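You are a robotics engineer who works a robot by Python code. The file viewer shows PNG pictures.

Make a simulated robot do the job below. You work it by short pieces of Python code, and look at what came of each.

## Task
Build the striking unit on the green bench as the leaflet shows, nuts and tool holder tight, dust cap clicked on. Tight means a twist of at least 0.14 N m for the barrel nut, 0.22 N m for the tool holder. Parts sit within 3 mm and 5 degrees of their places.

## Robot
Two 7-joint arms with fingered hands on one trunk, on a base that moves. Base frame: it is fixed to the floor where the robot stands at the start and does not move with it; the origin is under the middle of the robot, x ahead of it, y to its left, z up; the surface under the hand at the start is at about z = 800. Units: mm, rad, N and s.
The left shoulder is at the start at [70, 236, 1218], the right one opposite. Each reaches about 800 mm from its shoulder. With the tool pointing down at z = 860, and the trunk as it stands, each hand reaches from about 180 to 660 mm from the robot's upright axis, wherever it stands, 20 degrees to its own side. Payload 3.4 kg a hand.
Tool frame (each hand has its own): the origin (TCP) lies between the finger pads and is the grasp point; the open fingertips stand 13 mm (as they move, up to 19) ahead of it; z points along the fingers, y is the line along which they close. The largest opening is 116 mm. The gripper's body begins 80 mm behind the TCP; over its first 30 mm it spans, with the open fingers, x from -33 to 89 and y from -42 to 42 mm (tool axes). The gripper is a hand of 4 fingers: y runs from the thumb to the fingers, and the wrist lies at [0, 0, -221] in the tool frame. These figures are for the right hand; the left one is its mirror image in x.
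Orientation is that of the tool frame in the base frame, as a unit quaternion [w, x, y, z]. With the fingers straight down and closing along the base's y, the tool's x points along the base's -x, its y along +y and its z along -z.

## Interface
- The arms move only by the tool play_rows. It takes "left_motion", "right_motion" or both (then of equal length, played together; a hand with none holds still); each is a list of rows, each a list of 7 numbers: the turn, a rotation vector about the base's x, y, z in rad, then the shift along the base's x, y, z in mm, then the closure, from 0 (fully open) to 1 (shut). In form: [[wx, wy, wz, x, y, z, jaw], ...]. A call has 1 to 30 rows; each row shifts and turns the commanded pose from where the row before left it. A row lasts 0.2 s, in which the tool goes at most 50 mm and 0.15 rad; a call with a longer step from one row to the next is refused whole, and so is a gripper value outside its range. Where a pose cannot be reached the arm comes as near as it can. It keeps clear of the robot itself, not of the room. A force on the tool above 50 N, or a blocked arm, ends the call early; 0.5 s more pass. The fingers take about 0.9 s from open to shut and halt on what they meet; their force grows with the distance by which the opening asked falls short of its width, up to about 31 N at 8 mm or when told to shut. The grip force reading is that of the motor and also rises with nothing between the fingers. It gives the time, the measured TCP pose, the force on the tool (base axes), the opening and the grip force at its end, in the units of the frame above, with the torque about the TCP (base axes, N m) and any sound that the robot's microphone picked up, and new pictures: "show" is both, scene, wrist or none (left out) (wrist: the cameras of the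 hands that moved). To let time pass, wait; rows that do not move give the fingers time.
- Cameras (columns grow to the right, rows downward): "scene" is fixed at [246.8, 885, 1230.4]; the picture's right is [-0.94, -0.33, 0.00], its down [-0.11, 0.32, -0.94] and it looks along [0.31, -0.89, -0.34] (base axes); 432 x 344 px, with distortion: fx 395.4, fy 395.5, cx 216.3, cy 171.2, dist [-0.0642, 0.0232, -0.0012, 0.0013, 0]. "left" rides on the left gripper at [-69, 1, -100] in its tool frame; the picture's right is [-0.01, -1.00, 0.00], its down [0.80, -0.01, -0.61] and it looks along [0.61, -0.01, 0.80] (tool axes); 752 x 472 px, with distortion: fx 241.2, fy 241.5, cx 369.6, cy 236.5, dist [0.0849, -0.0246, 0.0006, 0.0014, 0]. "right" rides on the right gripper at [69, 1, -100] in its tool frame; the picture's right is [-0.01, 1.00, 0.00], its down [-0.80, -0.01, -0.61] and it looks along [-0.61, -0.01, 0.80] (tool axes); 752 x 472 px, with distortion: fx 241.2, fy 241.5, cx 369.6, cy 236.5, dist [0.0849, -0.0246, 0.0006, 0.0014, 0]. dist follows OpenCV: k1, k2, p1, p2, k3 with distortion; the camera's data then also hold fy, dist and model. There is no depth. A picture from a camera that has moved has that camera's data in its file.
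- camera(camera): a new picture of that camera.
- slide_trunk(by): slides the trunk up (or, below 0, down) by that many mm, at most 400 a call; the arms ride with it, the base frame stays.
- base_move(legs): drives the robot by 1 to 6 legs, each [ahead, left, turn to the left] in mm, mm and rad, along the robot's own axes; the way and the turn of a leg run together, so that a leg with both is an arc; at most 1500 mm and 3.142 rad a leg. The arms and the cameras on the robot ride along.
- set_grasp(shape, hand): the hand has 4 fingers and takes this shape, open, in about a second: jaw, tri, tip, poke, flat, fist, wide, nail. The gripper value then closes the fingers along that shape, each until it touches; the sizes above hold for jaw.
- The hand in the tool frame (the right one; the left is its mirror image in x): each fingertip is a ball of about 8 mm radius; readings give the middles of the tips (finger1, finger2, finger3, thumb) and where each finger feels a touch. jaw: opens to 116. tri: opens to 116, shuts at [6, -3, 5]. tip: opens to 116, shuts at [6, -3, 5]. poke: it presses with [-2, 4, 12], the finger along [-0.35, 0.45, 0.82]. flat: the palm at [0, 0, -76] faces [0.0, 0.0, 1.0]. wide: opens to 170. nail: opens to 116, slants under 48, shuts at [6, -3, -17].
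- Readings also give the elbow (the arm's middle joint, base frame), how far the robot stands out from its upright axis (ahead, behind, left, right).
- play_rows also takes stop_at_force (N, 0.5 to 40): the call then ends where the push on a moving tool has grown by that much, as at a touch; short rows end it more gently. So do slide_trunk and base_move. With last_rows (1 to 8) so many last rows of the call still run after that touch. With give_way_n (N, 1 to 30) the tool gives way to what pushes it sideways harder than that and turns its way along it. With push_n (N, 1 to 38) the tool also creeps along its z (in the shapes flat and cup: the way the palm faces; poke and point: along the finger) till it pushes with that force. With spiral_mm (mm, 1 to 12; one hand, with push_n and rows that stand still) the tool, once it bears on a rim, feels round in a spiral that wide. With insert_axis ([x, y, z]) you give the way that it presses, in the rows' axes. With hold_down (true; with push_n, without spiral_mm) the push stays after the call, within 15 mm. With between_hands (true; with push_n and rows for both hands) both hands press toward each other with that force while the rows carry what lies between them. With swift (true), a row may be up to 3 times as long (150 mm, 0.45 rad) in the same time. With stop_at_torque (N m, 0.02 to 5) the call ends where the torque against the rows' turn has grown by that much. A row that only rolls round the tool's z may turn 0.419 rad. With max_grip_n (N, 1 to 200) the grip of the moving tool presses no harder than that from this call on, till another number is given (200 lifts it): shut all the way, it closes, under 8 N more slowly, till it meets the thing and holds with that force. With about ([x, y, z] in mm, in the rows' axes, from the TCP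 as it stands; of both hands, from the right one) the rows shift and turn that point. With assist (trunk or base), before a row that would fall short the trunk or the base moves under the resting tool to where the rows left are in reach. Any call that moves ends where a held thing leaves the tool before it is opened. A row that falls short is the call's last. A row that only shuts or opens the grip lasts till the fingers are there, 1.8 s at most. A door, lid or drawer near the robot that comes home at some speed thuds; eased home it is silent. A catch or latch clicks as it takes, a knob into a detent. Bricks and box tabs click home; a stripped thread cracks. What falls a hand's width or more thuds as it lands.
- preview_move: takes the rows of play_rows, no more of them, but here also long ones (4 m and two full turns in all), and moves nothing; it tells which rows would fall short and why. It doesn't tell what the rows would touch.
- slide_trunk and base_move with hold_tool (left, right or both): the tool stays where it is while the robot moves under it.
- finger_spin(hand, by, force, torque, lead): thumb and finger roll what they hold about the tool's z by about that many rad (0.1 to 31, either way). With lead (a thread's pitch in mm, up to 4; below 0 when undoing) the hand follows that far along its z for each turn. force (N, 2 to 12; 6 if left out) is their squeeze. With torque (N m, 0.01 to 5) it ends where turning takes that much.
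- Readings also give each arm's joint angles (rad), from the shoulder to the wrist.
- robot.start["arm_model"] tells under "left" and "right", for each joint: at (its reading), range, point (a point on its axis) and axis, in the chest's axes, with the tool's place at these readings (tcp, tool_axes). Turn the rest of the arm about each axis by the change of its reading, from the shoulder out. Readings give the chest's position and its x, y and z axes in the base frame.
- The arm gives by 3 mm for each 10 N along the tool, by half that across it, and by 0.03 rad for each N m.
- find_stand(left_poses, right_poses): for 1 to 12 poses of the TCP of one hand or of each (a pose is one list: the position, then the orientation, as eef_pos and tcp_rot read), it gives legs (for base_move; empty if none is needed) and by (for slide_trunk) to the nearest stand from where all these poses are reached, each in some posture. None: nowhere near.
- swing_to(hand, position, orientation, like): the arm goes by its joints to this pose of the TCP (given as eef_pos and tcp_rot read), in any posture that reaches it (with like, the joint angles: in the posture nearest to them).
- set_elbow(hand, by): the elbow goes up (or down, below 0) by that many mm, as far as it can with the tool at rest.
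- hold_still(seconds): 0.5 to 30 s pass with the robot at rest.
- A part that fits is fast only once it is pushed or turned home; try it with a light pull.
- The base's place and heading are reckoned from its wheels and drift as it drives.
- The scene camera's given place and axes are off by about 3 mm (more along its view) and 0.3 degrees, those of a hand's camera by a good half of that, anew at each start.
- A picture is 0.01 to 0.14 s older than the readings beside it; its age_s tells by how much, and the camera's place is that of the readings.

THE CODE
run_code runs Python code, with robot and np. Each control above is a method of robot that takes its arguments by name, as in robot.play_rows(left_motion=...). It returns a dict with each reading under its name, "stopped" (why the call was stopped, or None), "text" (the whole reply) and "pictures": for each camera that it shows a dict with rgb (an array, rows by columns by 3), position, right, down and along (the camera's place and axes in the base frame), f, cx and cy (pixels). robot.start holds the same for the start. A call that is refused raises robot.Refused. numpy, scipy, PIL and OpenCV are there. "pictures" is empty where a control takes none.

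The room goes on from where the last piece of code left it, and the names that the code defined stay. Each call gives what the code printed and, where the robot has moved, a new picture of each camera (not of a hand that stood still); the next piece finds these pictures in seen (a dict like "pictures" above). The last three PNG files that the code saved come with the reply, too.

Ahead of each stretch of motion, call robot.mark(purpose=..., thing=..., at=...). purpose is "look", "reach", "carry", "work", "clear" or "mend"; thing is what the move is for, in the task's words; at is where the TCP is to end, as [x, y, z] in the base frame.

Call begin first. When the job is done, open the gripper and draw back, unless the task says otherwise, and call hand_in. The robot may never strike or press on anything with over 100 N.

Request:
begin()

```text
The code runs in /workdir/runs/start0.
clock: 0.0
left_eef_pos: [403.0, 76.8, 1173.6]
left_tcp_rot: [0.0, 0.0, 1.0, 0.0]
left_wrist_force: [0.4, 0.7, -0.5]
left_wrist_torque: [0.0, 0.03, 0.01]
left_width: 115.9
left_grasp_force: 0.0
left_shape: jaw
left_fingertips: [[-19.0, 65.6, 5.6], [18.8, 65.4, 4.9], [19.0, -65.9, 5.2], [-19.7, -66.7, 4.8]]
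left_joint angles: [1.843, 0.525, -1.321, 1.784, -1.246, 1.887, -0.23]
left_elbow: [310.3, 349.6, 1291.6]
right_eef_pos: [359.9, -200.5, 1171.6]
right_tcp_rot: [0.0, 0.0, 1.0, 0.001]
right_wrist_force: [-0.2, -0.3, 0.0]
right_wrist_torque: [0.0, 0.01, 0.01]
right_width: 115.9
right_grasp_force: 0.1
right_shape: jaw
right_fingertips: [[18.4, 66.0, 5.5], [-18.9, 65.7, 5.2], [-19.3, -66.3, 4.9], [18.8, -66.5, 5.3]]
right_joint angles: [-0.122, 2.489, 0.536, 2.101, -0.639, 1.344, 2.311]
right_elbow: [123.2, -392.9, 1440.0]
trunk travel left (down, up): [-725.0, 215.0]
robot x, y, heading: [-2.1, -0.5, -0.003]
stands out: [499.0, 263.0, 415.0, 465.0]
chest position: [2.3, -1.4, 1218.5]
chest axes: [[1.0, 0.0, -0.0023], [0.0, 1.0, 0.0004], [0.0023, -0.0004, 1.0]]
at 0 s; pictures: scene, right, left
```

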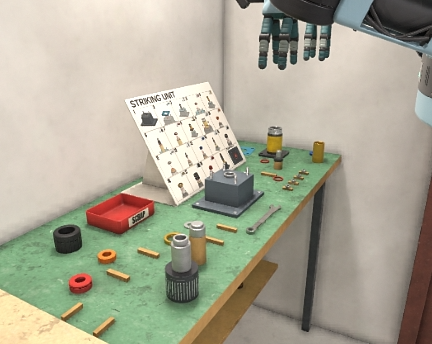

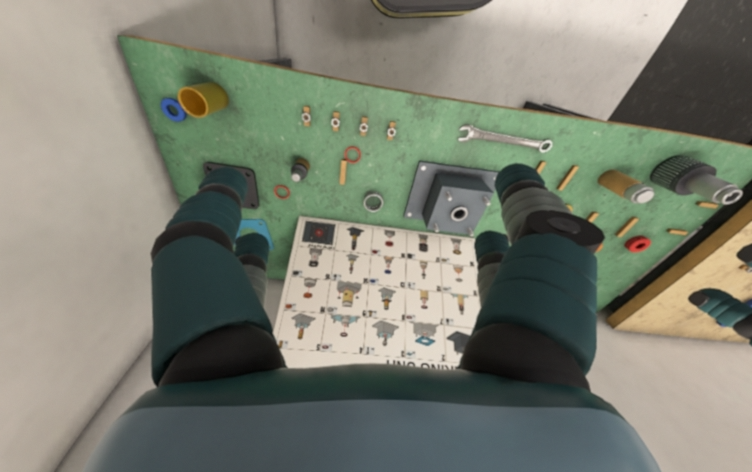

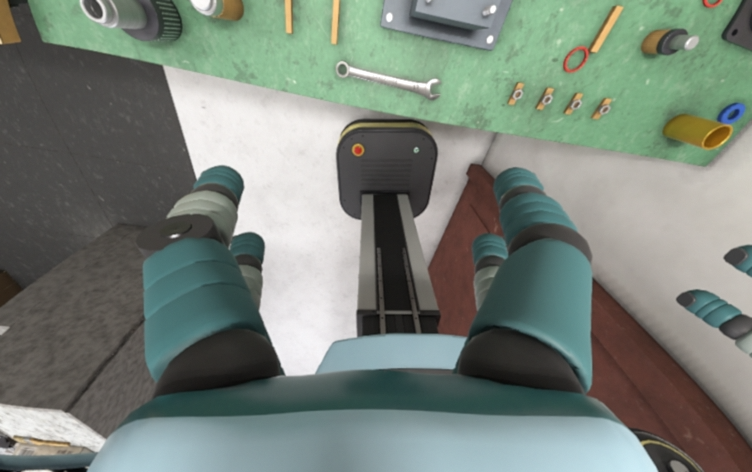

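```python
import numpy as np, cv2, os
from PIL import Image
print(os.getcwd())
s=robot.start
print(s.keys())
for k,p in s['pictures'].items():
    print(k,{a:(np.round(b,4).tolist() if a!='rgb' and not isinstance(b,str) else (b.shape if a=='rgb' else b)) for a,b in p.items()})
print(s['arm_model'])
def save(name,rgb,box=None,z=1):
    im=Image.fromarray(np.asarray(rgb).astype(np.uint8))
    if box: im=im.crop(box)
    if z!=1: im=im.resize((int(im.width*z),int(im.height*z)),Image.BICUBIC)
    im.save(name)
save('a.png',s['pictures']['scene']['rgb'],None,3.5)
im=np.rot90(s['pictures']['right']['rgb'],2)
save('b.png',im,(230,80,530,280),5)
save('c.png',s['pictures']['right']['rgb'],(100,20,752,300),2.5)
```

```text
/workdir/runs/start0
dict_keys(['stopped', 'text', 'clock', 'left_eef_pos', 'left_tcp_rot', 'left_wrist_force', 'left_wrist_torque', 'left_width', 'left_grasp_force', 'left_shape', 'left_fingertips', 'left_joint angles', 'left_elbow', 'right_eef_pos', 'right_tcp_rot', 'right_wrist_force', 'right_wrist_torque', 'right_width', 'right_grasp_force', 'right_shape', 'right_fingertips', 'right_joint angles', 'right_elbow', 'trunk travel left (down, up)', 'robot x, y, heading', 'stands out', 'chest position', 'chest axes', 'pictures', 'arm_model'])
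scene {'position': [246.8, 885.0, 1230.4], 'right': [-0.9429, -0.333, 0.0], 'down': [-0.1121, 0.3175, -0.9416], 'along': [0.3135, -0.8879, -0.3368], 'f': 395.4, 'cx': 216.3, 'cy': 171.2, 'fy': 395.5, 'dist': [-0.0642, 0.0232, -0.0012, 0.0013, 0.0], 'model': 'radial', 'age_s': 0.09, 'rgb': (344, 432, 3)}
right {'position': [291.0, -200.0, 1272.1], 'right': [0.0088, 1.0, 0.001], 'down': [0.7954, -0.0076, 0.6061], 'along': [0.6061, -0.0045, -0.7954], 'f': 241.2, 'cx': 369.6, 'cy': 236.5, 'fy': 241.5, 'dist': [0.0849, -0.0246, 0.0006, 0.0014, 0.0], 'model': 'radial', 'age_s': 0.079, 'rgb': (472, 752, 3)}
left {'position': [473.8, 78.8, 1274.1], 'right': [0.0095, -1.0, 0.0002], 'down': [-0.7949, -0.0074, 0.6067], 'along': [-0.6066, -0.0059, -0.795], 'f': 241.2, 'cx': 369.6, 'cy': 236.5, 'fy': 241.5, 'dist': [0.0849, -0.0246, 0.0006, 0.0014, 0.0], 'model': 'radial', 'age_s': 0.089, 'rgb': (472, 752, 3)}
{'left': {'at': [1.84307, 0.52587, -1.32104, 1.78442, -1.24634, 1.88618, -0.23038], 'range': [[-1.15192, 2.96706], [-0.40143, 2.56563], [-2.56563, 2.56563], [0.03491, 2.51327], [-2.86234, 2.86234], [-2.00713, 2.00713], [-3.00197, 3.00197]], 'point': [[67.2, 169.6, 0.2], [67.2, 236.5, 0.2], [135.5, 277.7, 19.4], [306.4, 349.9, 74.9], [353.1, 269.0, 114.0], [397.6, 78.0, 178.4], [397.9, 78.0, 123.4]], 'axis': [[0.0, -1.0, 0.0004], [-0.2712, 0.0004, 0.9625], [-0.8325, -0.5021, -0.2343], [0.3822, -0.2141, -0.8989], [-0.2156, 0.9253, -0.312], [0.9735, 0.2285, 0.0049], [-0.0052, 0.0008, 1.0]], 'slides': [False, False, False, False, False, False, False], 'tcp': [398.7, 77.8, -43.1], 'tool_axes': [[-1.0, -0.0002, -0.0052], [-0.0002, 1.0, -0.0008], [0.0052, -0.0008, -1.0]]}, 'right': {'at': [-0.12217, 2.48814, 0.53582, 2.10068, -0.63897, 1.34373, 2.31047], 'range': [[-1.15192, 2.96706],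 [-0.40143, 2.56563], [-2.56563, 2.56563], [0.03491, 2.51327], [-2.86234, 2.86234], [-2.00713, 2.00713], [-3.00197, 3.00197]], 'point': [[67.2, -168.7, 0.3], [67.2, -235.6, 0.3], [75.0, -285.5, 65.0], [118.7, -390.2, 221.9], [204.0, -335.6, 222.8], [352.7, -200.0, 177.1], [352.9, -199.9, 122.1]], 'axis': [[0.0, -1.0, 0.0004], [-0.9928, 0.0, 0.1196], [0.095, -0.6077, 0.7885], [-0.4444, 0.6829, 0.5798], [0.7206, 0.657, -0.2216], [-0.6741, 0.7387, -0.0021], [0.0041, 0.0009, -1.0]], 'slides': [False, False, False, False, False, False, False], 'tcp': [353.6, -199.8, -44.3], 'tool_axes': [[-1.0, 0.0, -0.0041], [0.0, 1.0, 0.0009], [0.0041, 0.0009, -1.0]]}}
at 0 s; pictures: a.png, b.png, c.png
```

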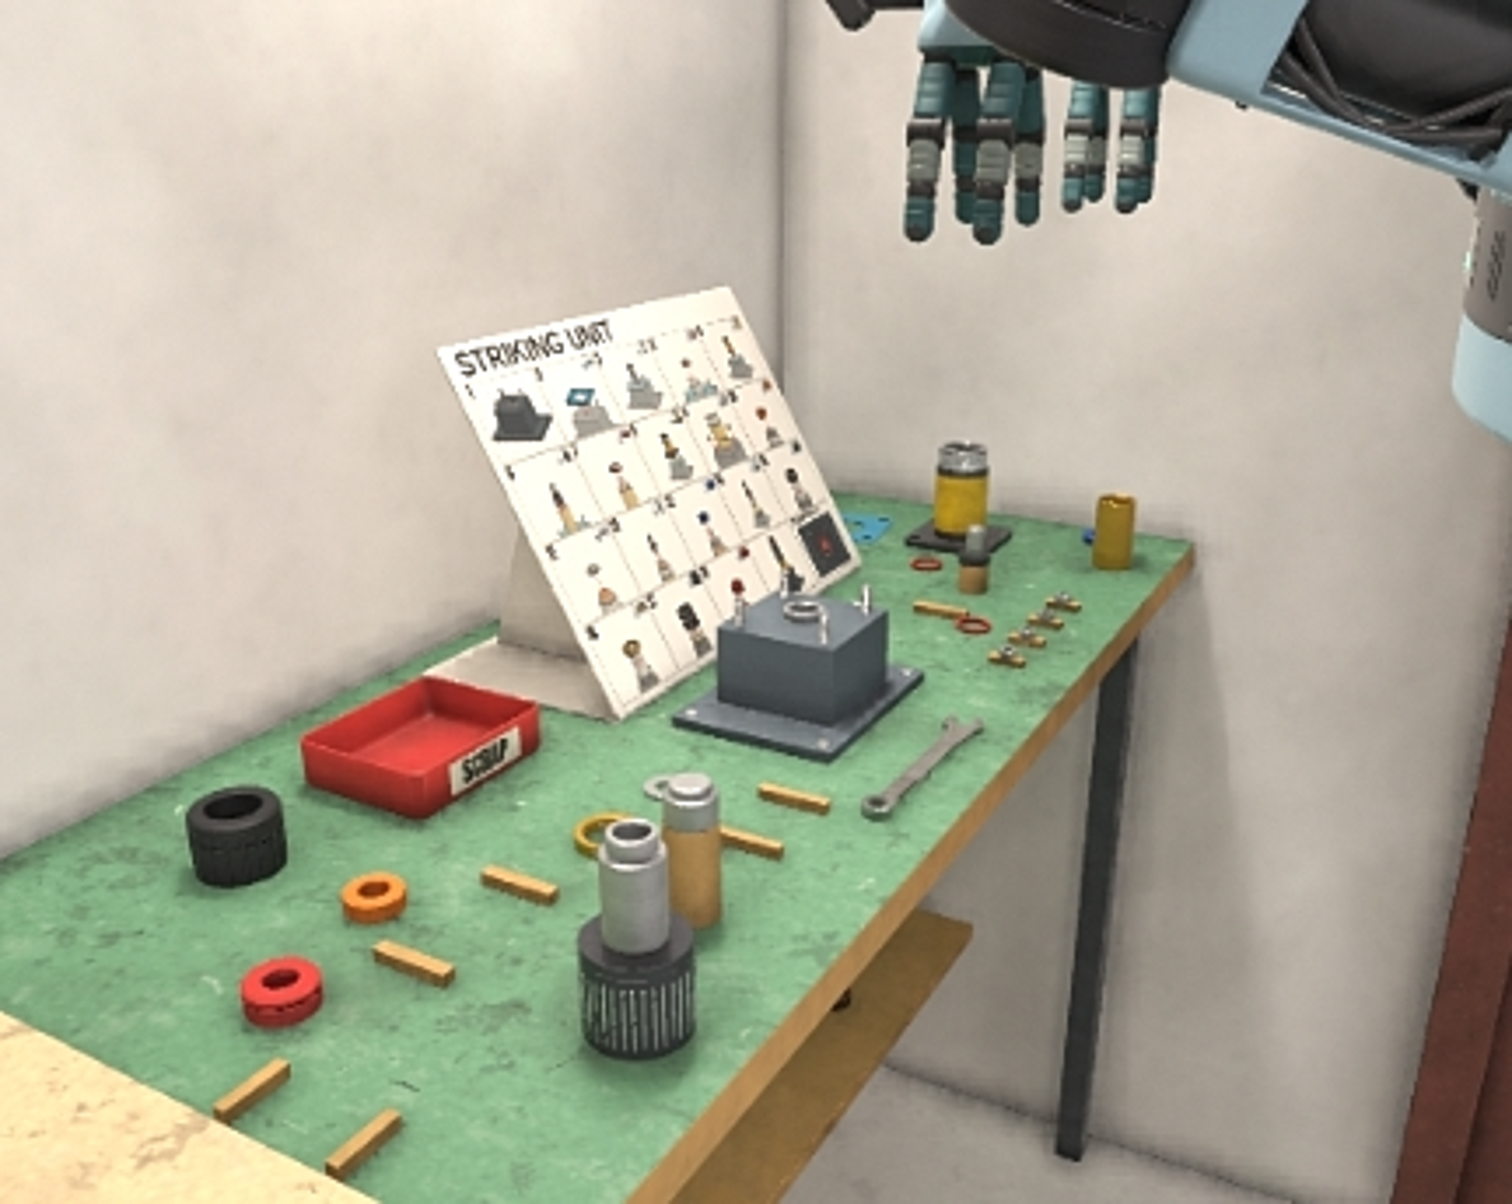

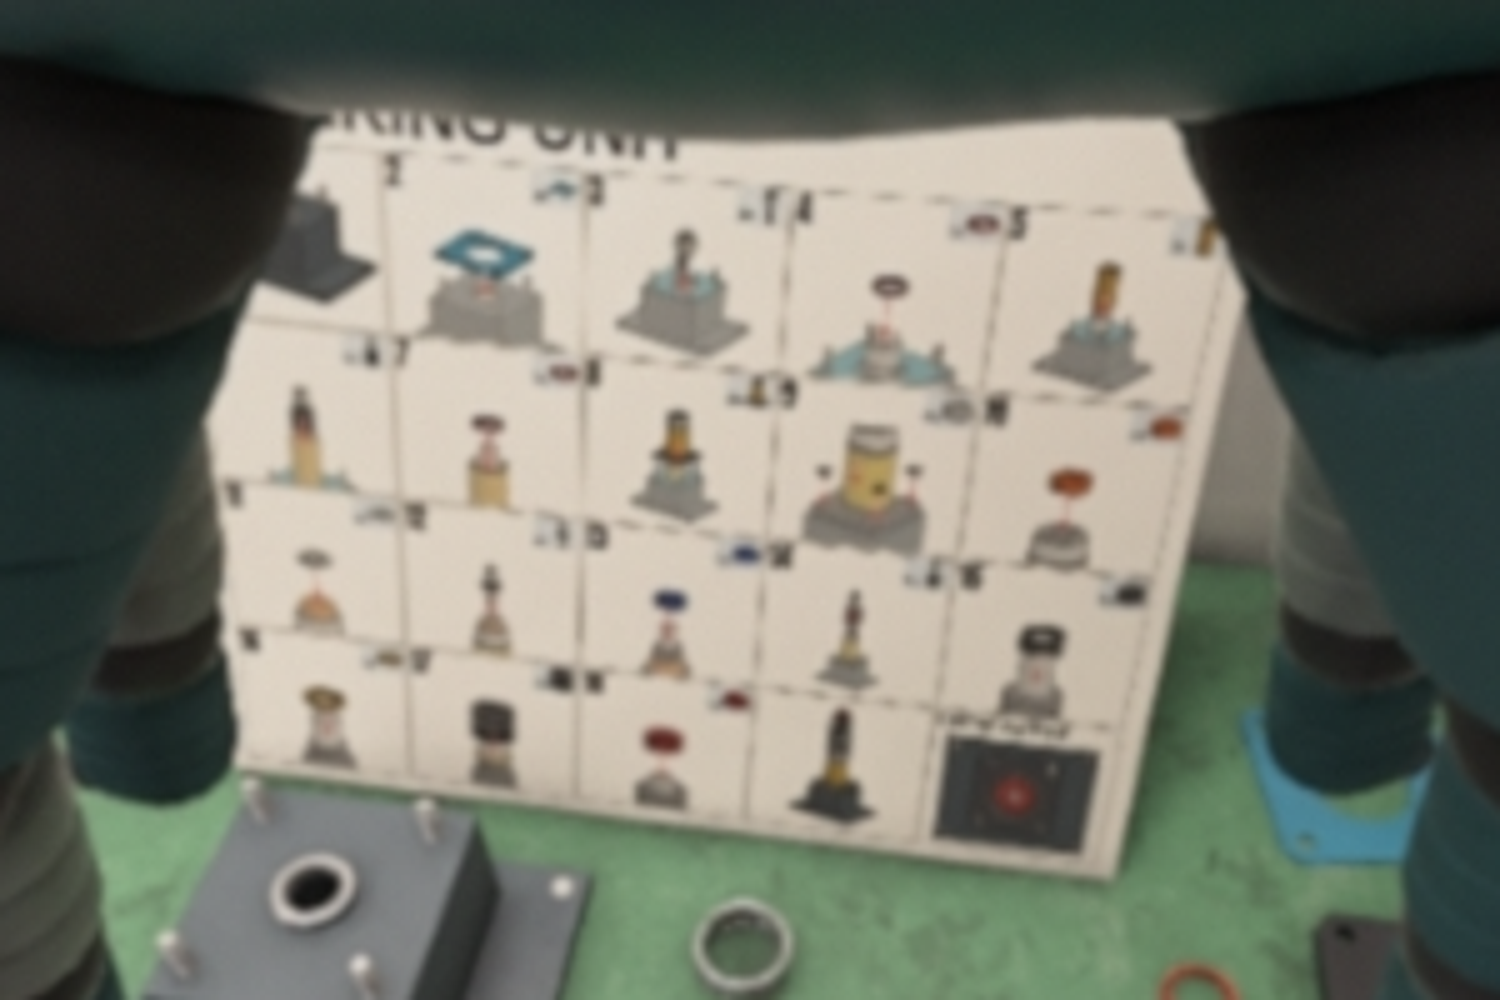

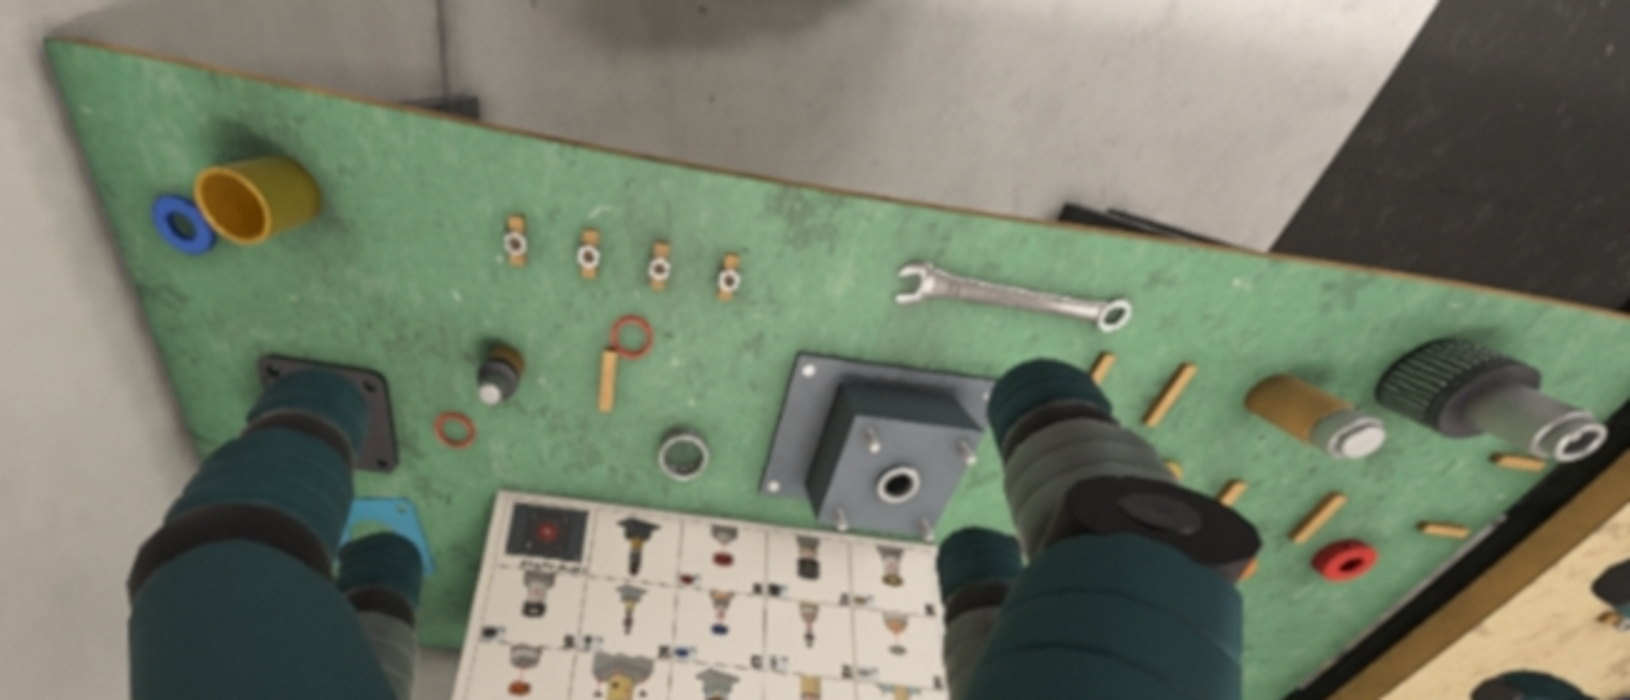

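```python
from scipy.spatial.transform import Rotation as Rot
from scipy.optimize import least_squares
np.set_printoptions(precision=2,suppress=True,linewidth=160)
def KD(p): return np.array([[p['f'],0,p['cx']],[0,p.get('fy',p['f']),p['cy']],[0,0,1.]]),np.array(p['dist'],float)
def Rc(p):
    M=np.array([p['right'],p['down'],p['along']],float).T
    u,_,vt=np.linalg.svd(M); return u@vt
def ray(p,uv):
    K,D=KD(p)
    n=cv2.undistortPointsIter(np.array(uv,float).reshape(-1,1,2),K,D,None,None,(3,100,1e-9)).reshape(-1,2)
    d=np.c_[n,np.ones(len(n))]@Rc(p).T
    d/=np.linalg.norm(d,axis=1)[:,None]
    return d if np.ndim(uv)>1 else d[0]
def onz(p,uv,z):
    d=ray(p,uv);o=np.array(p['position'],float)
    t=(z-o[2])/d[...,2]
    return o+d*np.asarray(t)[...,None]
def proj(p,X):
    X=np.asarray(X,float);K,D=KD(p)
    c=(X.reshape(-1,3)-np.array(p['position']))@Rc(p)
    x=c[:,0]/c[:,2];y=c[:,1]/c[:,2];r2=x*x+y*y
    k=1+D[0]*r2+D[1]*r2*r2
    xd=x*k+2*D[2]*x*y+D[3]*(r2+2*x*x);yd=y*k+D[2]*(r2+2*y*y)+2*D[3]*x*y
    uv=np.c_[K[0,0]*xd+K[0,2],K[1,1]*yd+K[1,2]]
    return uv.reshape(X.shape[:-1]+(2,))
def tri(*obs):
    A=np.zeros((3,3));b=np.zeros(3);L=[]
    for p,uv in obs:
        d=ray(p,uv);o=np.array(p['position'],float);M=np.eye(3)-np.outer(d,d);A+=M;b+=M@o;L.append((M,o))
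    X=np.linalg.solve(A,b)
    return X,[round(float(np.linalg.norm(M@(X-o))),2) for M,o in L]
S0,R0,L0=[s['pictures'][k] for k in('scene','right','left')]
c=lambda x,y:(100+x/2.5-.3,20+y/2.5-.3)
a=lambda x,y:(x/3.5-.36,y/3.5-.36)
print('bore',tri((R0,c(898,484)),(S0,a(802,608))))
print('ring end',tri((R0,c(1114,314)),(S0,a(877,803)),(L0,(342,69))))
print('oring',tri((R0,c(632,336)),(S0,a(973,625)),(L0,(576,60))))
print('oring2',tri((R0,c(455,429)),(S0,a(926,564))))
print('nut',tri((R0,c(729,280)),(S0,a(1007,651)),(L0,(518,94))))
print('nut',tri((R0,c(515,243)),(S0,a(1063,597)),(L0,(605,109))))
print('yellow top',tri((R0,c(233,205)),(S0,a(1116,498)),(L0,(716,138))))
print('striker top',tri((R0,c(490,392)),(S0,a(976,528)),(L0,(692,43))))
print('peg top',tri((R0,c(1360,438)),(S0,a(690,781)),(L0,(203,3))))
print('holder top',tri((R0,c(1578,438)),(S0,a(631,831)),(L0,(95,8))))
print('red',tri((R0,c(1349,563)),(S0,a(281,977))))
print('leaf BR',tri((R0,c(500,492)),(S0,a(861,568))))
print('corner',tri((R0,c(48,40)),(S0,a(1195,543))))
for n,uv in dict(leafBL=a(620,718),dark=a(237,860),orange=a(374,900),brass=a(603,835),washer=a(660,788),scrap=a(420,815),barrel=a(960,540),gasket=a(866,528)).items(): print(n,onz(S0,uv,800))
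```

```text
bore (array([536.71, -33.63, 880.03]), [0.21, 0.21])
ring end (array([440.7 , 118.72, 809.98]), [2.3, 3.76, 5.38])
oring (array([ 448.66, -233.67,  805.33]), [0.64, 4.23, 4.77])
oring2 (array([ 522.43, -385.68,  807.79]), [1.47, 1.47])
nut (array([ 407.36, -161.86,  813.37]), [0.4, 4.55, 4.87])
nut (array([ 383.03, -309.86,  812.82]), [0.06, 5.26, 5.25])
yellow top (array([ 354.3 , -451.35,  870.31]), [0.09, 4.65, 4.73])
striker top (array([ 468.76, -332.85,  862.85]), [0.98, 4.6, 5.25])
peg top (array([504.81, 264.37, 884.77]), [3.28, 1.7, 2.52])
holder top (array([494.04, 367.19, 910.55]), [4.0, 1.7, 4.43])
red (array([668.7 , 412.77, 817.48]), [1.41, 1.41])
leaf BR (array([ 583.14, -360.34,  806.29]), [3.6, 3.6])
corner (array([ 278.6 , -560.12,  803.01]), [4.31, 4.31])
leafBL [658.15  30.58 800.  ]
dark [791.02 300.43 800.  ]
orange [685.86 309.71 800.  ]
brass [593.88 195.18 800.  ]
washer [585.35 124.4  800.  ]
scrap [716.71 212.   800.  ]
barrel [ 510.18 -498.62  800.  ]
gasket [ 615.14 -508.05  800.  ]
at 0 s; pictures: none, as the robot has not moved
```

```python
b=lambda x,y:(751-(230+x/5-.4),471-(80+y/5-.4))
def leafpts(q):
    o=q[:3];yaw,tilt,W,H=q[3:]
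    u=np.array([np.sin(yaw),-np.cos(yaw),0]);n=np.array([np.cos(yaw),np.sin(yaw),0]);v=n*np.sin(tilt)+np.array([0,0,np.cos(tilt)])
    return np.array([o,o+W*u,o+H*v,o+W*u+H*v]),u,v
def res(q):
    P,u,v=leafpts(q)
    return np.r_[(proj(S0,P)-np.array([a(620,718),a(861,568),a(437,347),a(729,287)])).ravel(),proj(R0,P[1])-b(1115,880),(q[2]-804)]
r=least_squares(res,[658,30,803,-.19,.5,400,300]);print(r.x,r.fun);LP,Lu,Lv=leafpts(r.x);print(LP,Lu,Lv);Ln=np.cross(Lu,Lv);print(Ln)
ims=[robot.camera(camera='right')['pictures']['right']['rgb'].astype(float) for i in range(3)]
print(np.std(ims[0]-ims[1]),np.std(ims[0]-R0['rgb']))
ims=[robot.camera(camera='left')['pictures']['left']['rgb'].astype(float) for i in range(3)]
print(np.std(ims[0]-ims[1]),np.std(ims[0]-L0['rgb']))
ims=[robot.camera(camera='scene')['pictures']['scene']['rgb'].astype(float) for i in range(8)]
print(np.std(ims[0]-ims[1]))
m=np.mean(ims,0)
save('a.png',m,(200,110,350,210),9)
save('b.png',m,(40,190,240,344),7)
save('c.png',L0['rgb'],(20,0,752,180),2.5)
```

```text
[654.92  40.31 804.16  -0.18   0.51 410.5  301.26] [-0.5   0.18 -0.67 -0.33  0.54  0.1  -0.63 -0.18 -0.2  -0.9   0.16]
[[ 654.92   40.31  804.16]
 [ 583.39 -363.91  804.16]
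 [ 800.96   14.47 1066.38]
 [ 729.44 -389.75 1066.38]] [-0.17 -0.98  0.  ] [ 0.48 -0.09  0.87]
[-0.86  0.15  0.49]
3.2292099632896836 1.092209912967364
2.8784804694546273 1.3241993087522526
1.161691738850469
at 0 s; pictures: a.png, b.png, c.png
```

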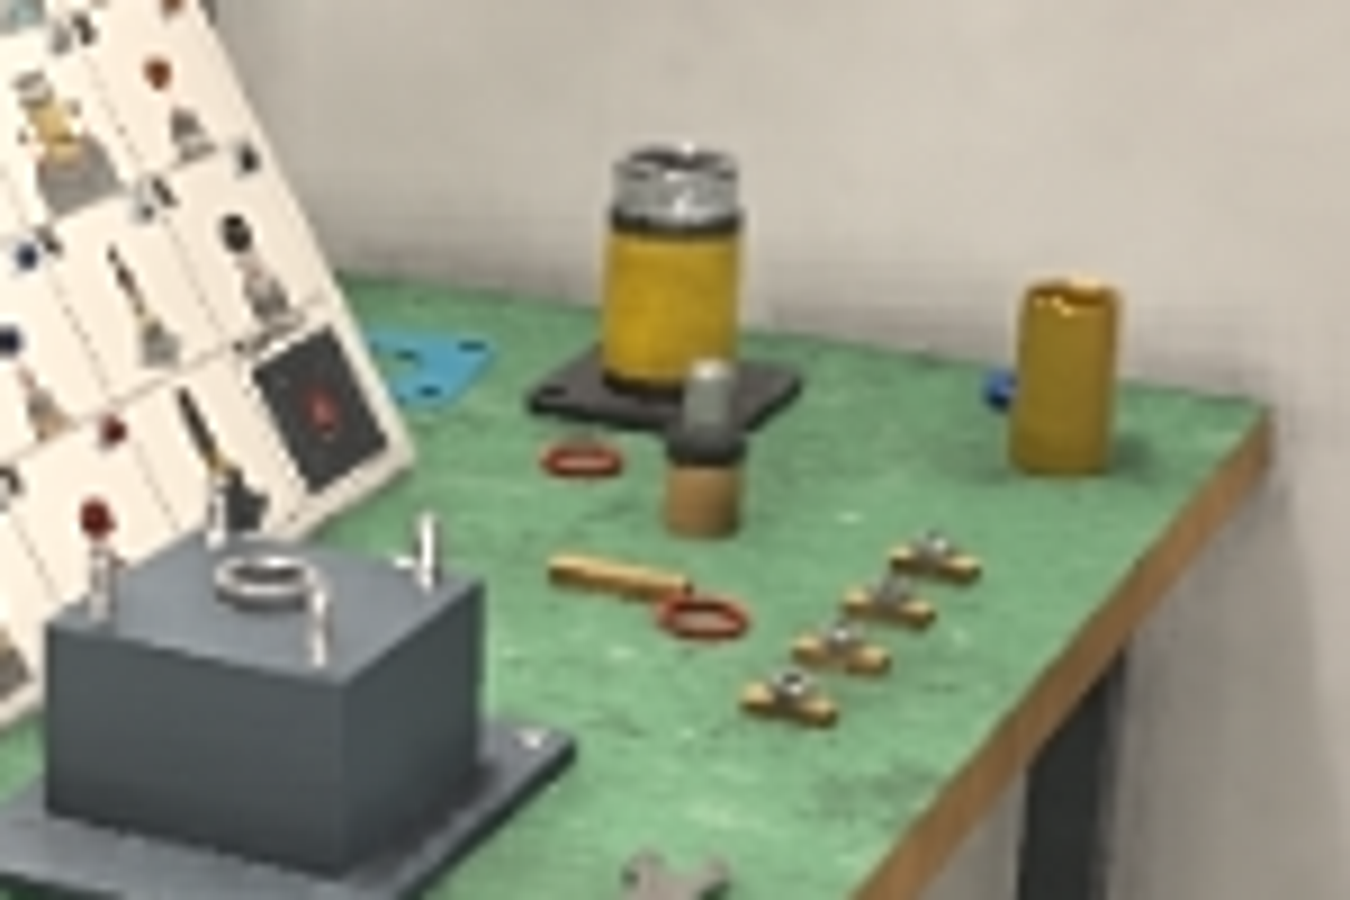

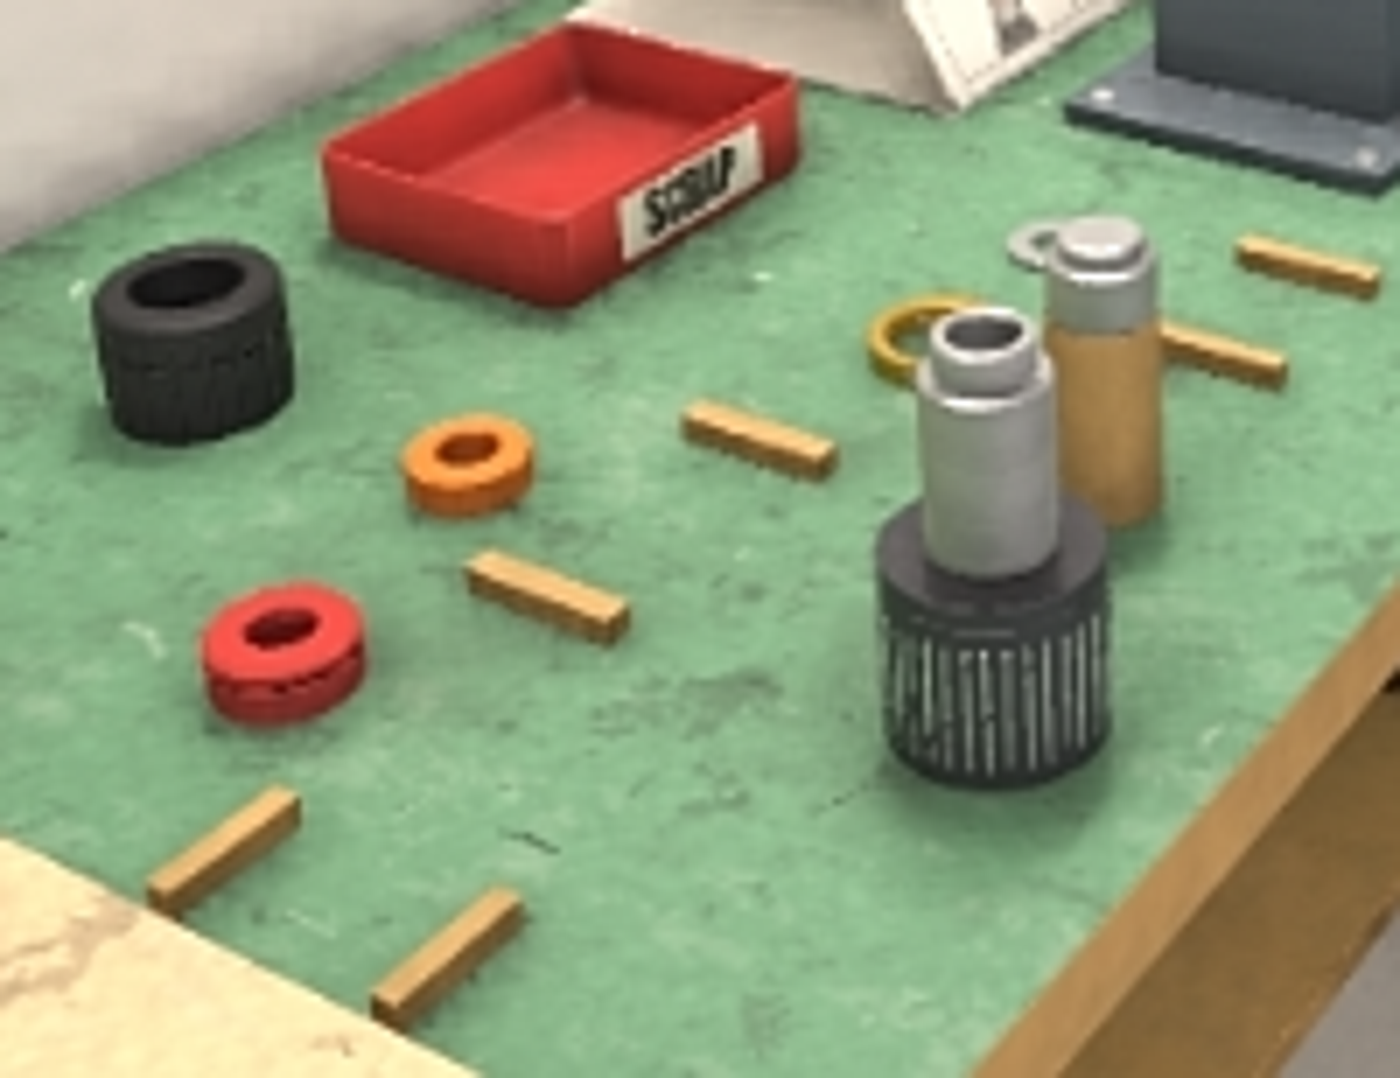

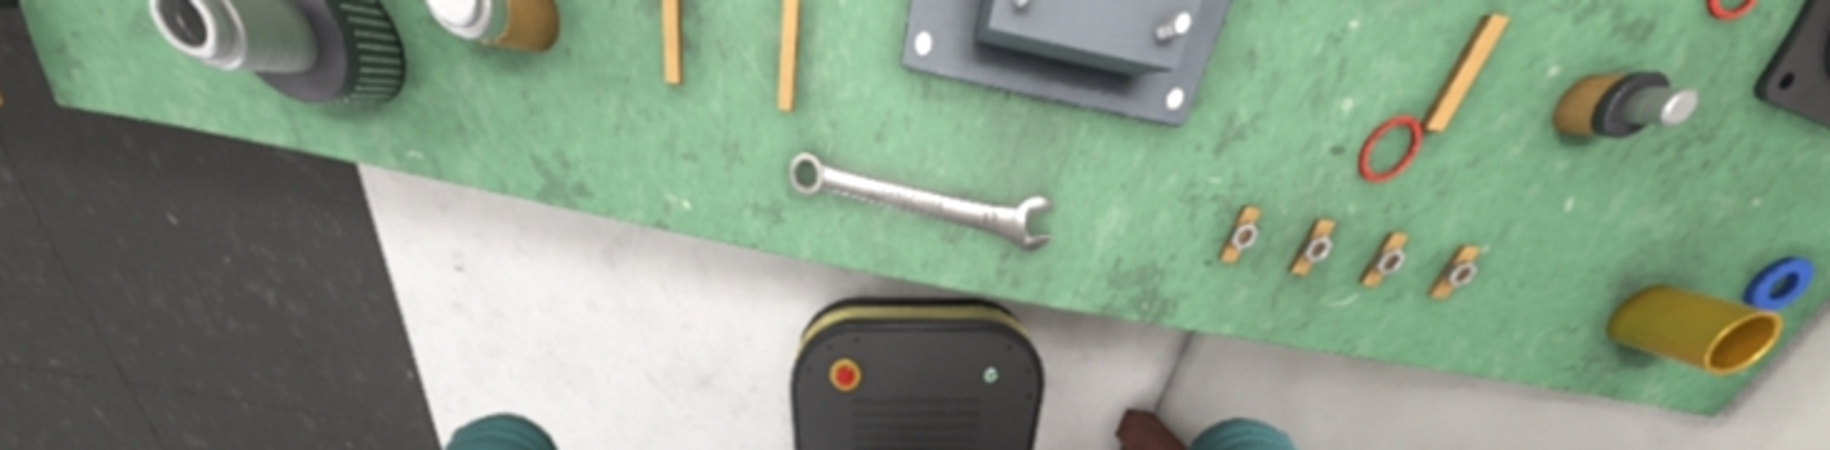

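```python
import time
def grab(cam,n=10):
    ps=[robot.camera(camera=cam)['pictures'][cam] for i in range(n)]
    p=dict(ps[-1]);p['rgb']=np.mean([q['rgb'].astype(np.float32) for q in ps],0);return p
def deconv(im,sig,k=0.003):
    pad=16;im=np.pad(im,((pad,pad),(pad,pad),(0,0)),mode='reflect')
    h,w=im.shape[:2];fy=np.fft.fftfreq(h)[:,None];fx=np.fft.fftfreq(w)[None]
    H=np.exp(-2*np.pi**2*sig**2*(fx**2+fy**2));G=H*(1+k)/(H*H+k)
    o=np.real(np.fft.ifft2(np.fft.fft2(im,axes=(0,1))*G[...,None],axes=(0,1)))
    return np.clip(o[pad:-pad,pad:-pad],0,255)
t=time.time();R0=grab('right',30);print(time.time()-t);L0=grab('left',10);S0=grab('scene',10)
save('a.png',np.rot90(deconv(R0['rgb'],0.9,.002),2),(230,80,530,280),5)
print('base front',onz(L0,[(388,120),(337,150),(437,150)],250),onz(L0,[(388,120)],100))
print(robot.camera(camera='right')['text'])
```

```text
12.428181409835815
base front [[ 257.09    5.94  250.  ]
 [ 143.07  211.24  250.  ]
 [ 145.1  -203.38  250.  ]] [[225.34  -4.73 100.  ]]
taken
at 0 s; pictures: a.png
```

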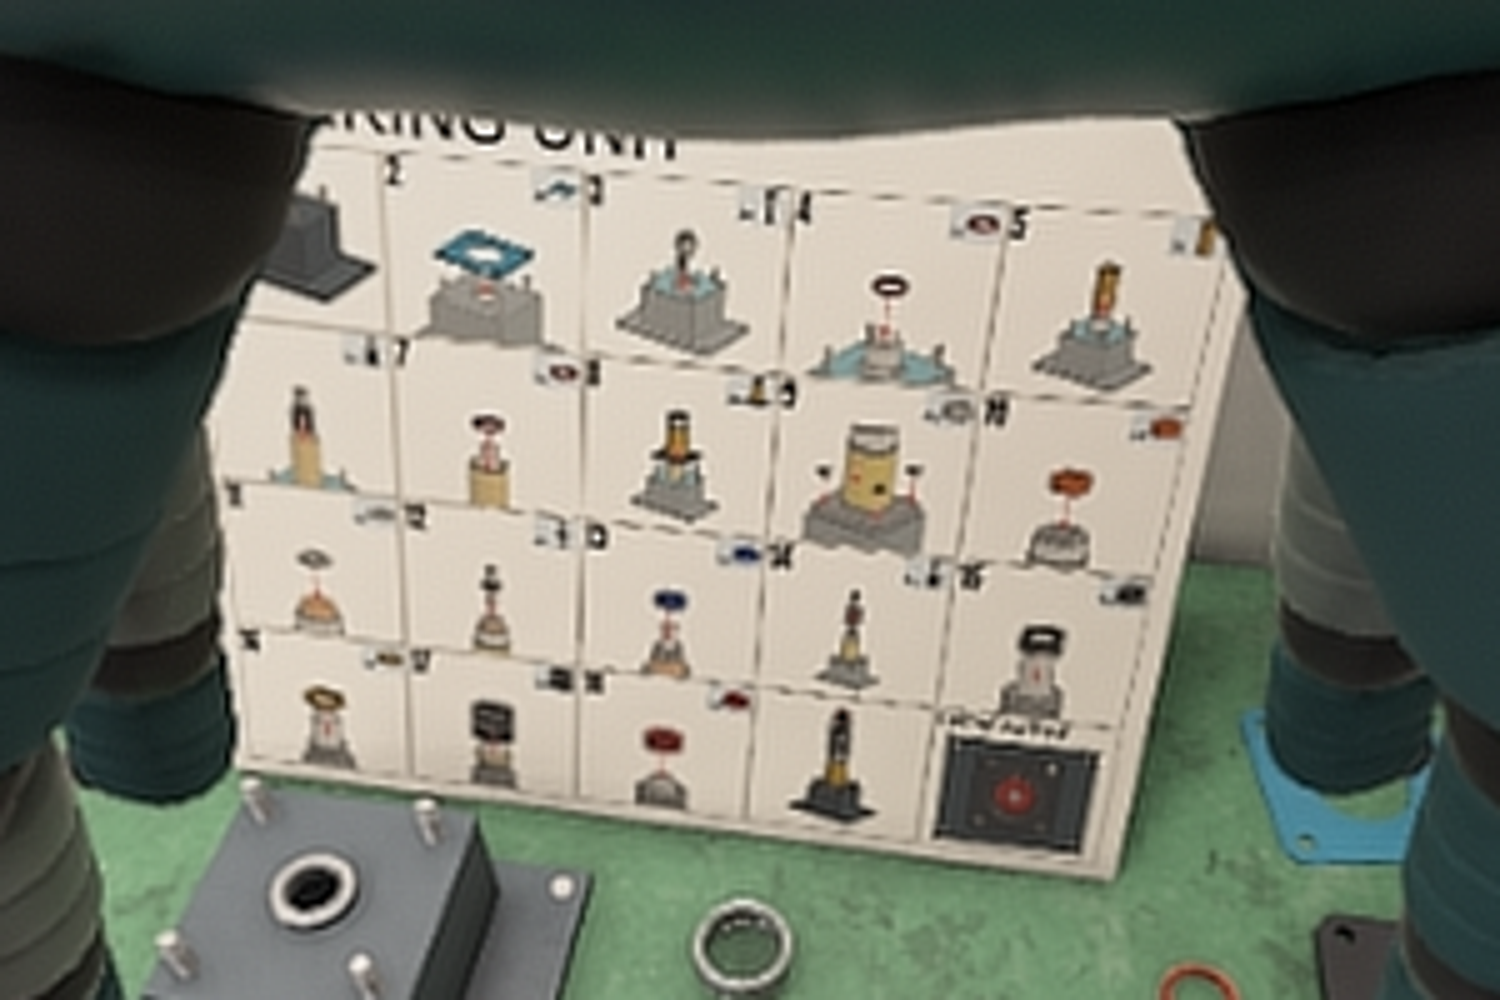

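```python
print('legs',onz(R0,[c(470,100),c(1070,207),c(1230,243)],0),onz(R0,[c(470,100),c(1070,207),c(1230,243)],740))
print('scene leg foot',onz(S0,a(1070,1158),0))
for z in (200,300,400): print('shelf',z,onz(S0,[a(972,928),a(745,1200)],z))
E=onz(R0,[c(48,40),c(700,165),c(1620,315)],803);print(E,np.arctan2(E[2,0]-E[0,0],E[2,1]-E[0,1]))
yw=-0.175
def Rdown(yaw,hand='right'):
    # yaw 0: hand camera on the robot's side, looking ahead
    base=Rot.from_quat([0,1,0,0]) if hand=='right' else Rot.from_quat([1,0,0,0])
    return Rot.from_euler('z',yaw)*base
def wq(R): q=R.as_quat();return [float(q[3]),float(q[0]),float(q[1]),float(q[2])]
def qR(q): return Rot.from_quat([q[1],q[2],q[3],q[0]])
print(robot.find_stand(left_poses=[list(p)+wq(Rdown(yw,'left')) for p in ([785,300,825],[669,413,810],[505,264,870],[537,-34,900])],
 right_poses=[list(p)+wq(Rdown(yw)) for p in ([615,-508,806],[510,-499,880],[365,-540,806],[407,-162,812],[537,-34,900])]))
```

```text
legs [[ 336.06 -539.58    0.  ]
 [ 507.29  511.86    0.  ]
 [ 576.67  821.65    0.  ]] [[ 309.85 -342.04  740.  ]
 [ 381.47   97.76  740.  ]
 [ 410.49  227.34  740.  ]]
scene leg foot [ 336.78 -537.62    0.  ]
shelf 200 [[ 505.1  -702.4   200.  ]
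 [ 622.89 -138.79  200.  ]]
shelf 300 [[ 480.03 -548.34  300.  ]
 [ 586.39  -39.44  300.  ]]
shelf 400 [[ 454.97 -394.28  400.  ]
 [ 549.89   59.92  400.  ]]
[[ 282.91 -559.86  803.  ]
 [ 340.54 -183.74  803.  ]
 [ 448.53  479.85  803.  ]] 0.15796738166158555
{'stopped': None, 'text': 'legs: [[375.0, 0.0, 0.0]]\nby: 100.0', 'legs': [[375.0, 0.0, 0.0]], 'by': 100.0, 'pictures': {}}
at 0 s; pictures: scene
```

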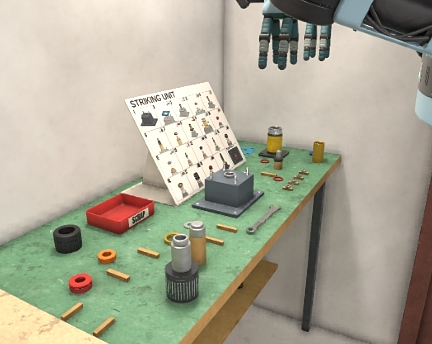

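```python
AM=s['arm_model']
def fk(h,q,allp=False):
    m=AM[h];R=np.eye(3);t=np.zeros(3);pts=[]
    for i in range(7):
        p=np.array(m['point'][i]);ax=np.array(m['axis'][i]);ax=ax/np.linalg.norm(ax)
        pts.append(R@p+t)
        Ri=Rot.from_rotvec(ax*(q[i]-m['at'][i])).as_matrix()
        t=t+R@(p-Ri@p);R=R@Ri
    P=R@np.array(m['tcp'])+t;T=R@np.array(m['tool_axes']).T
    return (P,T,np.array(pts)) if allp else (P,T)
def ik(h,P,R,chest,yaw,q0):
    Cz=Rot.from_euler('z',yaw).as_matrix();Pc=Cz.T@(np.array(P)-chest);Tc=Cz.T@R.as_matrix()
    rg=np.array(AM[h]['range']);q0=np.clip(q0,rg[:,0]+.06,rg[:,1]-.06)
    def f(q):
        p,T=fk(h,q);return np.r_[p-Pc,300*Rot.from_matrix(T@Tc.T).as_rotvec(),0.3*(q-q0)]
    r=least_squares(f,q0,bounds=(rg[:,0]+.05,rg[:,1]-.05));return r.x,np.linalg.norm(r.fun[:6])
for fw,zc in((410,1150),(380,1150)):
  ch=np.array([537-fw*np.cos(.16),-34+fw*np.sin(.16),zc]);print(ch)
  for h,L in(('left',([785,300,825],[669,413,810],[505,264,870],[537,-34,900],[537,-34,1050])),('right',([615,-508,806],[510,-499,880],[365,-540,806],[407,-162,812],[537,-34,900],[537,-34,1050]))):
    for P in L:
        q,e=ik(h,P,Rdown(-.16,h),ch,-.16,np.array([.6,1.2,0,1.6,0,1.2,0]) );print(h,P,q,round(e,1))
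for P in ([785,300,825],): print(robot.find_stand(left_poses=[list(P)+wq(Rdown(yw,'left'))]))
for P in ([615,-508,806],): print(robot.find_stand(right_poses=[list(P)+wq(Rdown(yw))]))
```

```text
[ 132.24   31.32 1150.  ]
left [785, 300, 825] [ 1.25  0.6  -1.24  0.72 -1.85  1.47  1.66] 0.0
left [669, 413, 810] [ 0.67  1.14 -0.73  1.42 -1.9   1.51  1.71] 0.0
left [505, 264, 870] [-0.44  2.52 -0.03  2.36 -1.19  0.59  2.37] 0.0
left [537, -34, 900] [-1.1   2.52  1.07  2.11 -1.36  1.04  2.92] 91.9
left [537, -34, 1050] [-1.1   2.52  1.45  1.97 -1.17  1.43  2.9 ] 73.2
right [615, -508, 806] [ 1.14  0.79 -1.13  0.78 -1.87  1.45  1.51] 0.0
right [510, -499, 880] [-0.72  2.52 -0.17  1.54 -0.47  0.79  1.35] 0.0
right [365, -540, 806] [-0.68  2.45 -0.59  1.8  -0.14  0.43  0.83] 0.0
right [407, -162, 812] [ 0.37  0.75 -0.84  2.35 -2.32  1.89  2.72] 0.0
right [537, -34, 900] [-1.1   2.52  1.07  2.11 -1.36  1.04  2.92] 91.2
right [537, -34, 1050] [-1.1   2.52  1.45  1.97 -1.17  1.43  2.9 ] 72.4
[ 161.85   26.54 1150.  ]
left [785, 300, 825] [ 1.11  0.74 -1.07  1.02 -1.95  1.54  1.77] 0.0
left [669, 413, 810] [ 0.51  1.25 -0.64  1.56 -1.85  1.47  1.75] 0.0
left [505, 264, 870] [-0.32  1.78  0.03  2.46 -1.68  1.23  2.52] 0.9
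left [537, -34, 900] [-1.1   2.52  1.08  2.16 -1.35  1.05  2.95] 85.5
left [537, -34, 1050] [-1.1   2.52  1.48  2.03 -1.15  1.44  2.95] 66.2
right [615, -508, 806] [ 0.98  0.92 -0.96  1.04 -1.93  1.49  1.6 ] 0.0
right [510, -499, 880] [-0.62  2.52 -0.26  1.68 -0.49  0.73  1.35] 0.0
right [365, -540, 806] [-0.62  2.45 -0.68  1.88 -0.09  0.37  0.73] 0.0
right [407, -162, 812] [-1.1   2.37  0.66  2.37 -1.64  0.9   2.95] 41.9
right [537, -34, 900] [-1.1   2.52  1.08  2.16 -1.35  1.05  2.95] 84.8
right [537, -34, 1050] [-1.1   2.52  1.48  2.03 -1.15  1.44  2.95] 65.4
{'stopped': None, 'text': 'legs: [[300.0, 0.0, 0.0]]\nby: 0.0', 'legs': [[300.0, 0.0, 0.0]], 'by': 0.0, 'pictures': {}}
{'stopped': None, 'text': 'legs: [[150.0, -150.0, 0.0]]\nby: 0.0', 'legs': [[150.0, -150.0, 0.0]], 'by': 0.0, 'pictures': {}}
at 0 s; pictures: scene
```

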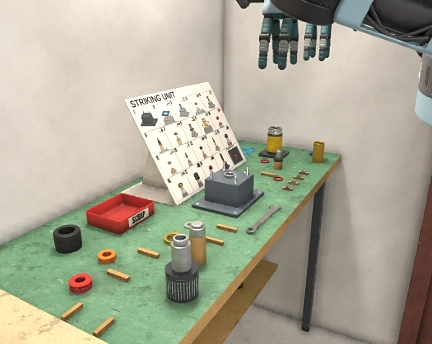

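```python
robot.mark(purpose='reach',thing='striking unit on the green bench',at=[460,-225,1172])
r=robot.base_move(legs=[[133,42,-0.157]])
print(r['text'])
```

```text
clock: 2.4
left_eef_pos: [547.1, 42.4, 1173.1]
left_tcp_rot: [0.0, 0.08, 0.997, 0.0]
left_wrist_force: [0.4, -0.6, -0.8]
left_wrist_torque: [-0.01, -0.02, -0.02]
left_width: 115.9
left_grasp_force: 0.1
left_shape: jaw
left_fingertips: [[-19.0, 65.6, 5.6], [18.8, 65.4, 4.9], [19.0, -65.9, 5.2], [-19.7, -66.7, 4.8]]
left_joint angles: [1.843, 0.525, -1.321, 1.784, -1.246, 1.887, -0.23]
left_elbow: [497.7, 328.0, 1293.9]
right_eef_pos: [458.0, -224.6, 1172.7]
right_tcp_rot: [-0.001, 0.078, 0.997, 0.001]
right_wrist_force: [0.8, 1.8, 0.3]
right_wrist_torque: [0.01, 0.03, 0.01]
right_width: 115.9
right_grasp_force: 0.1
right_shape: jaw
right_fingertips: [[18.4, 66.0, 5.5], [-18.9, 65.7, 5.2], [-19.3, -66.3, 4.9], [18.8, -66.5, 5.3]]
right_joint angles: [-0.122, 2.489, 0.536, 2.1, -0.637, 1.346, 2.309]
right_elbow: [196.2, -373.8, 1438.6]
trunk travel left (down, up): [-725.0, 215.0]
robot x, y, heading: [135.0, 28.7, -0.162]
stands out: [500.0, 263.0, 415.0, 465.0]
chest position: [137.9, 30.0, 1219.4]
chest axes: [[0.9873, -0.1589, -0.0026], [0.1589, 0.9873, 0.0004], [0.0025, -0.0008, 1.0]]
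at 2 s; pictures: scene, right, left
```

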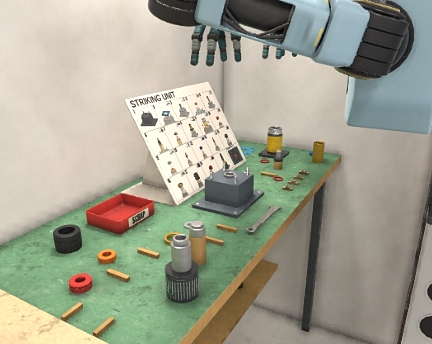

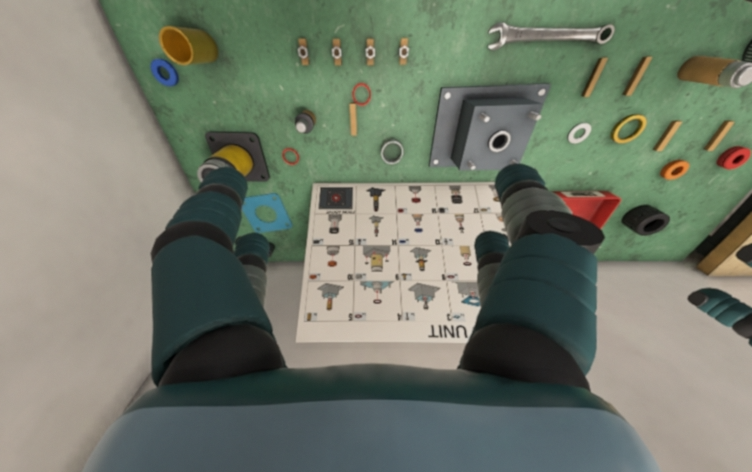

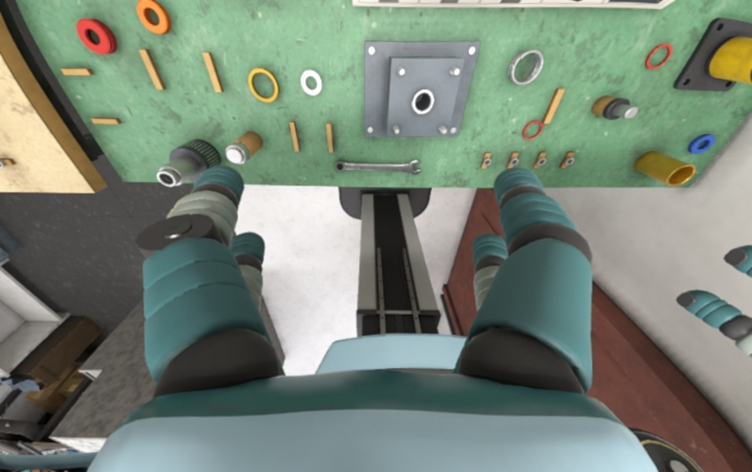

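```python
R1=grab('right',12);L1=grab('left',10);S1=grab('scene',6)
def sharp(p,cam):
    return deconv(p['rgb'],{'right':.9,'left':.6,'scene':.5}[cam],.004)
save('a.png',sharp(R1,'right'),(120,10,440,250),5)
save('b.png',sharp(L1,'left'),(440,0,752,200),5)
save('c.png',sharp(L1,'left'),(40,0,490,200),3.6)
```

```text
at 2 s; pictures: a.png, b.png, c.png
```

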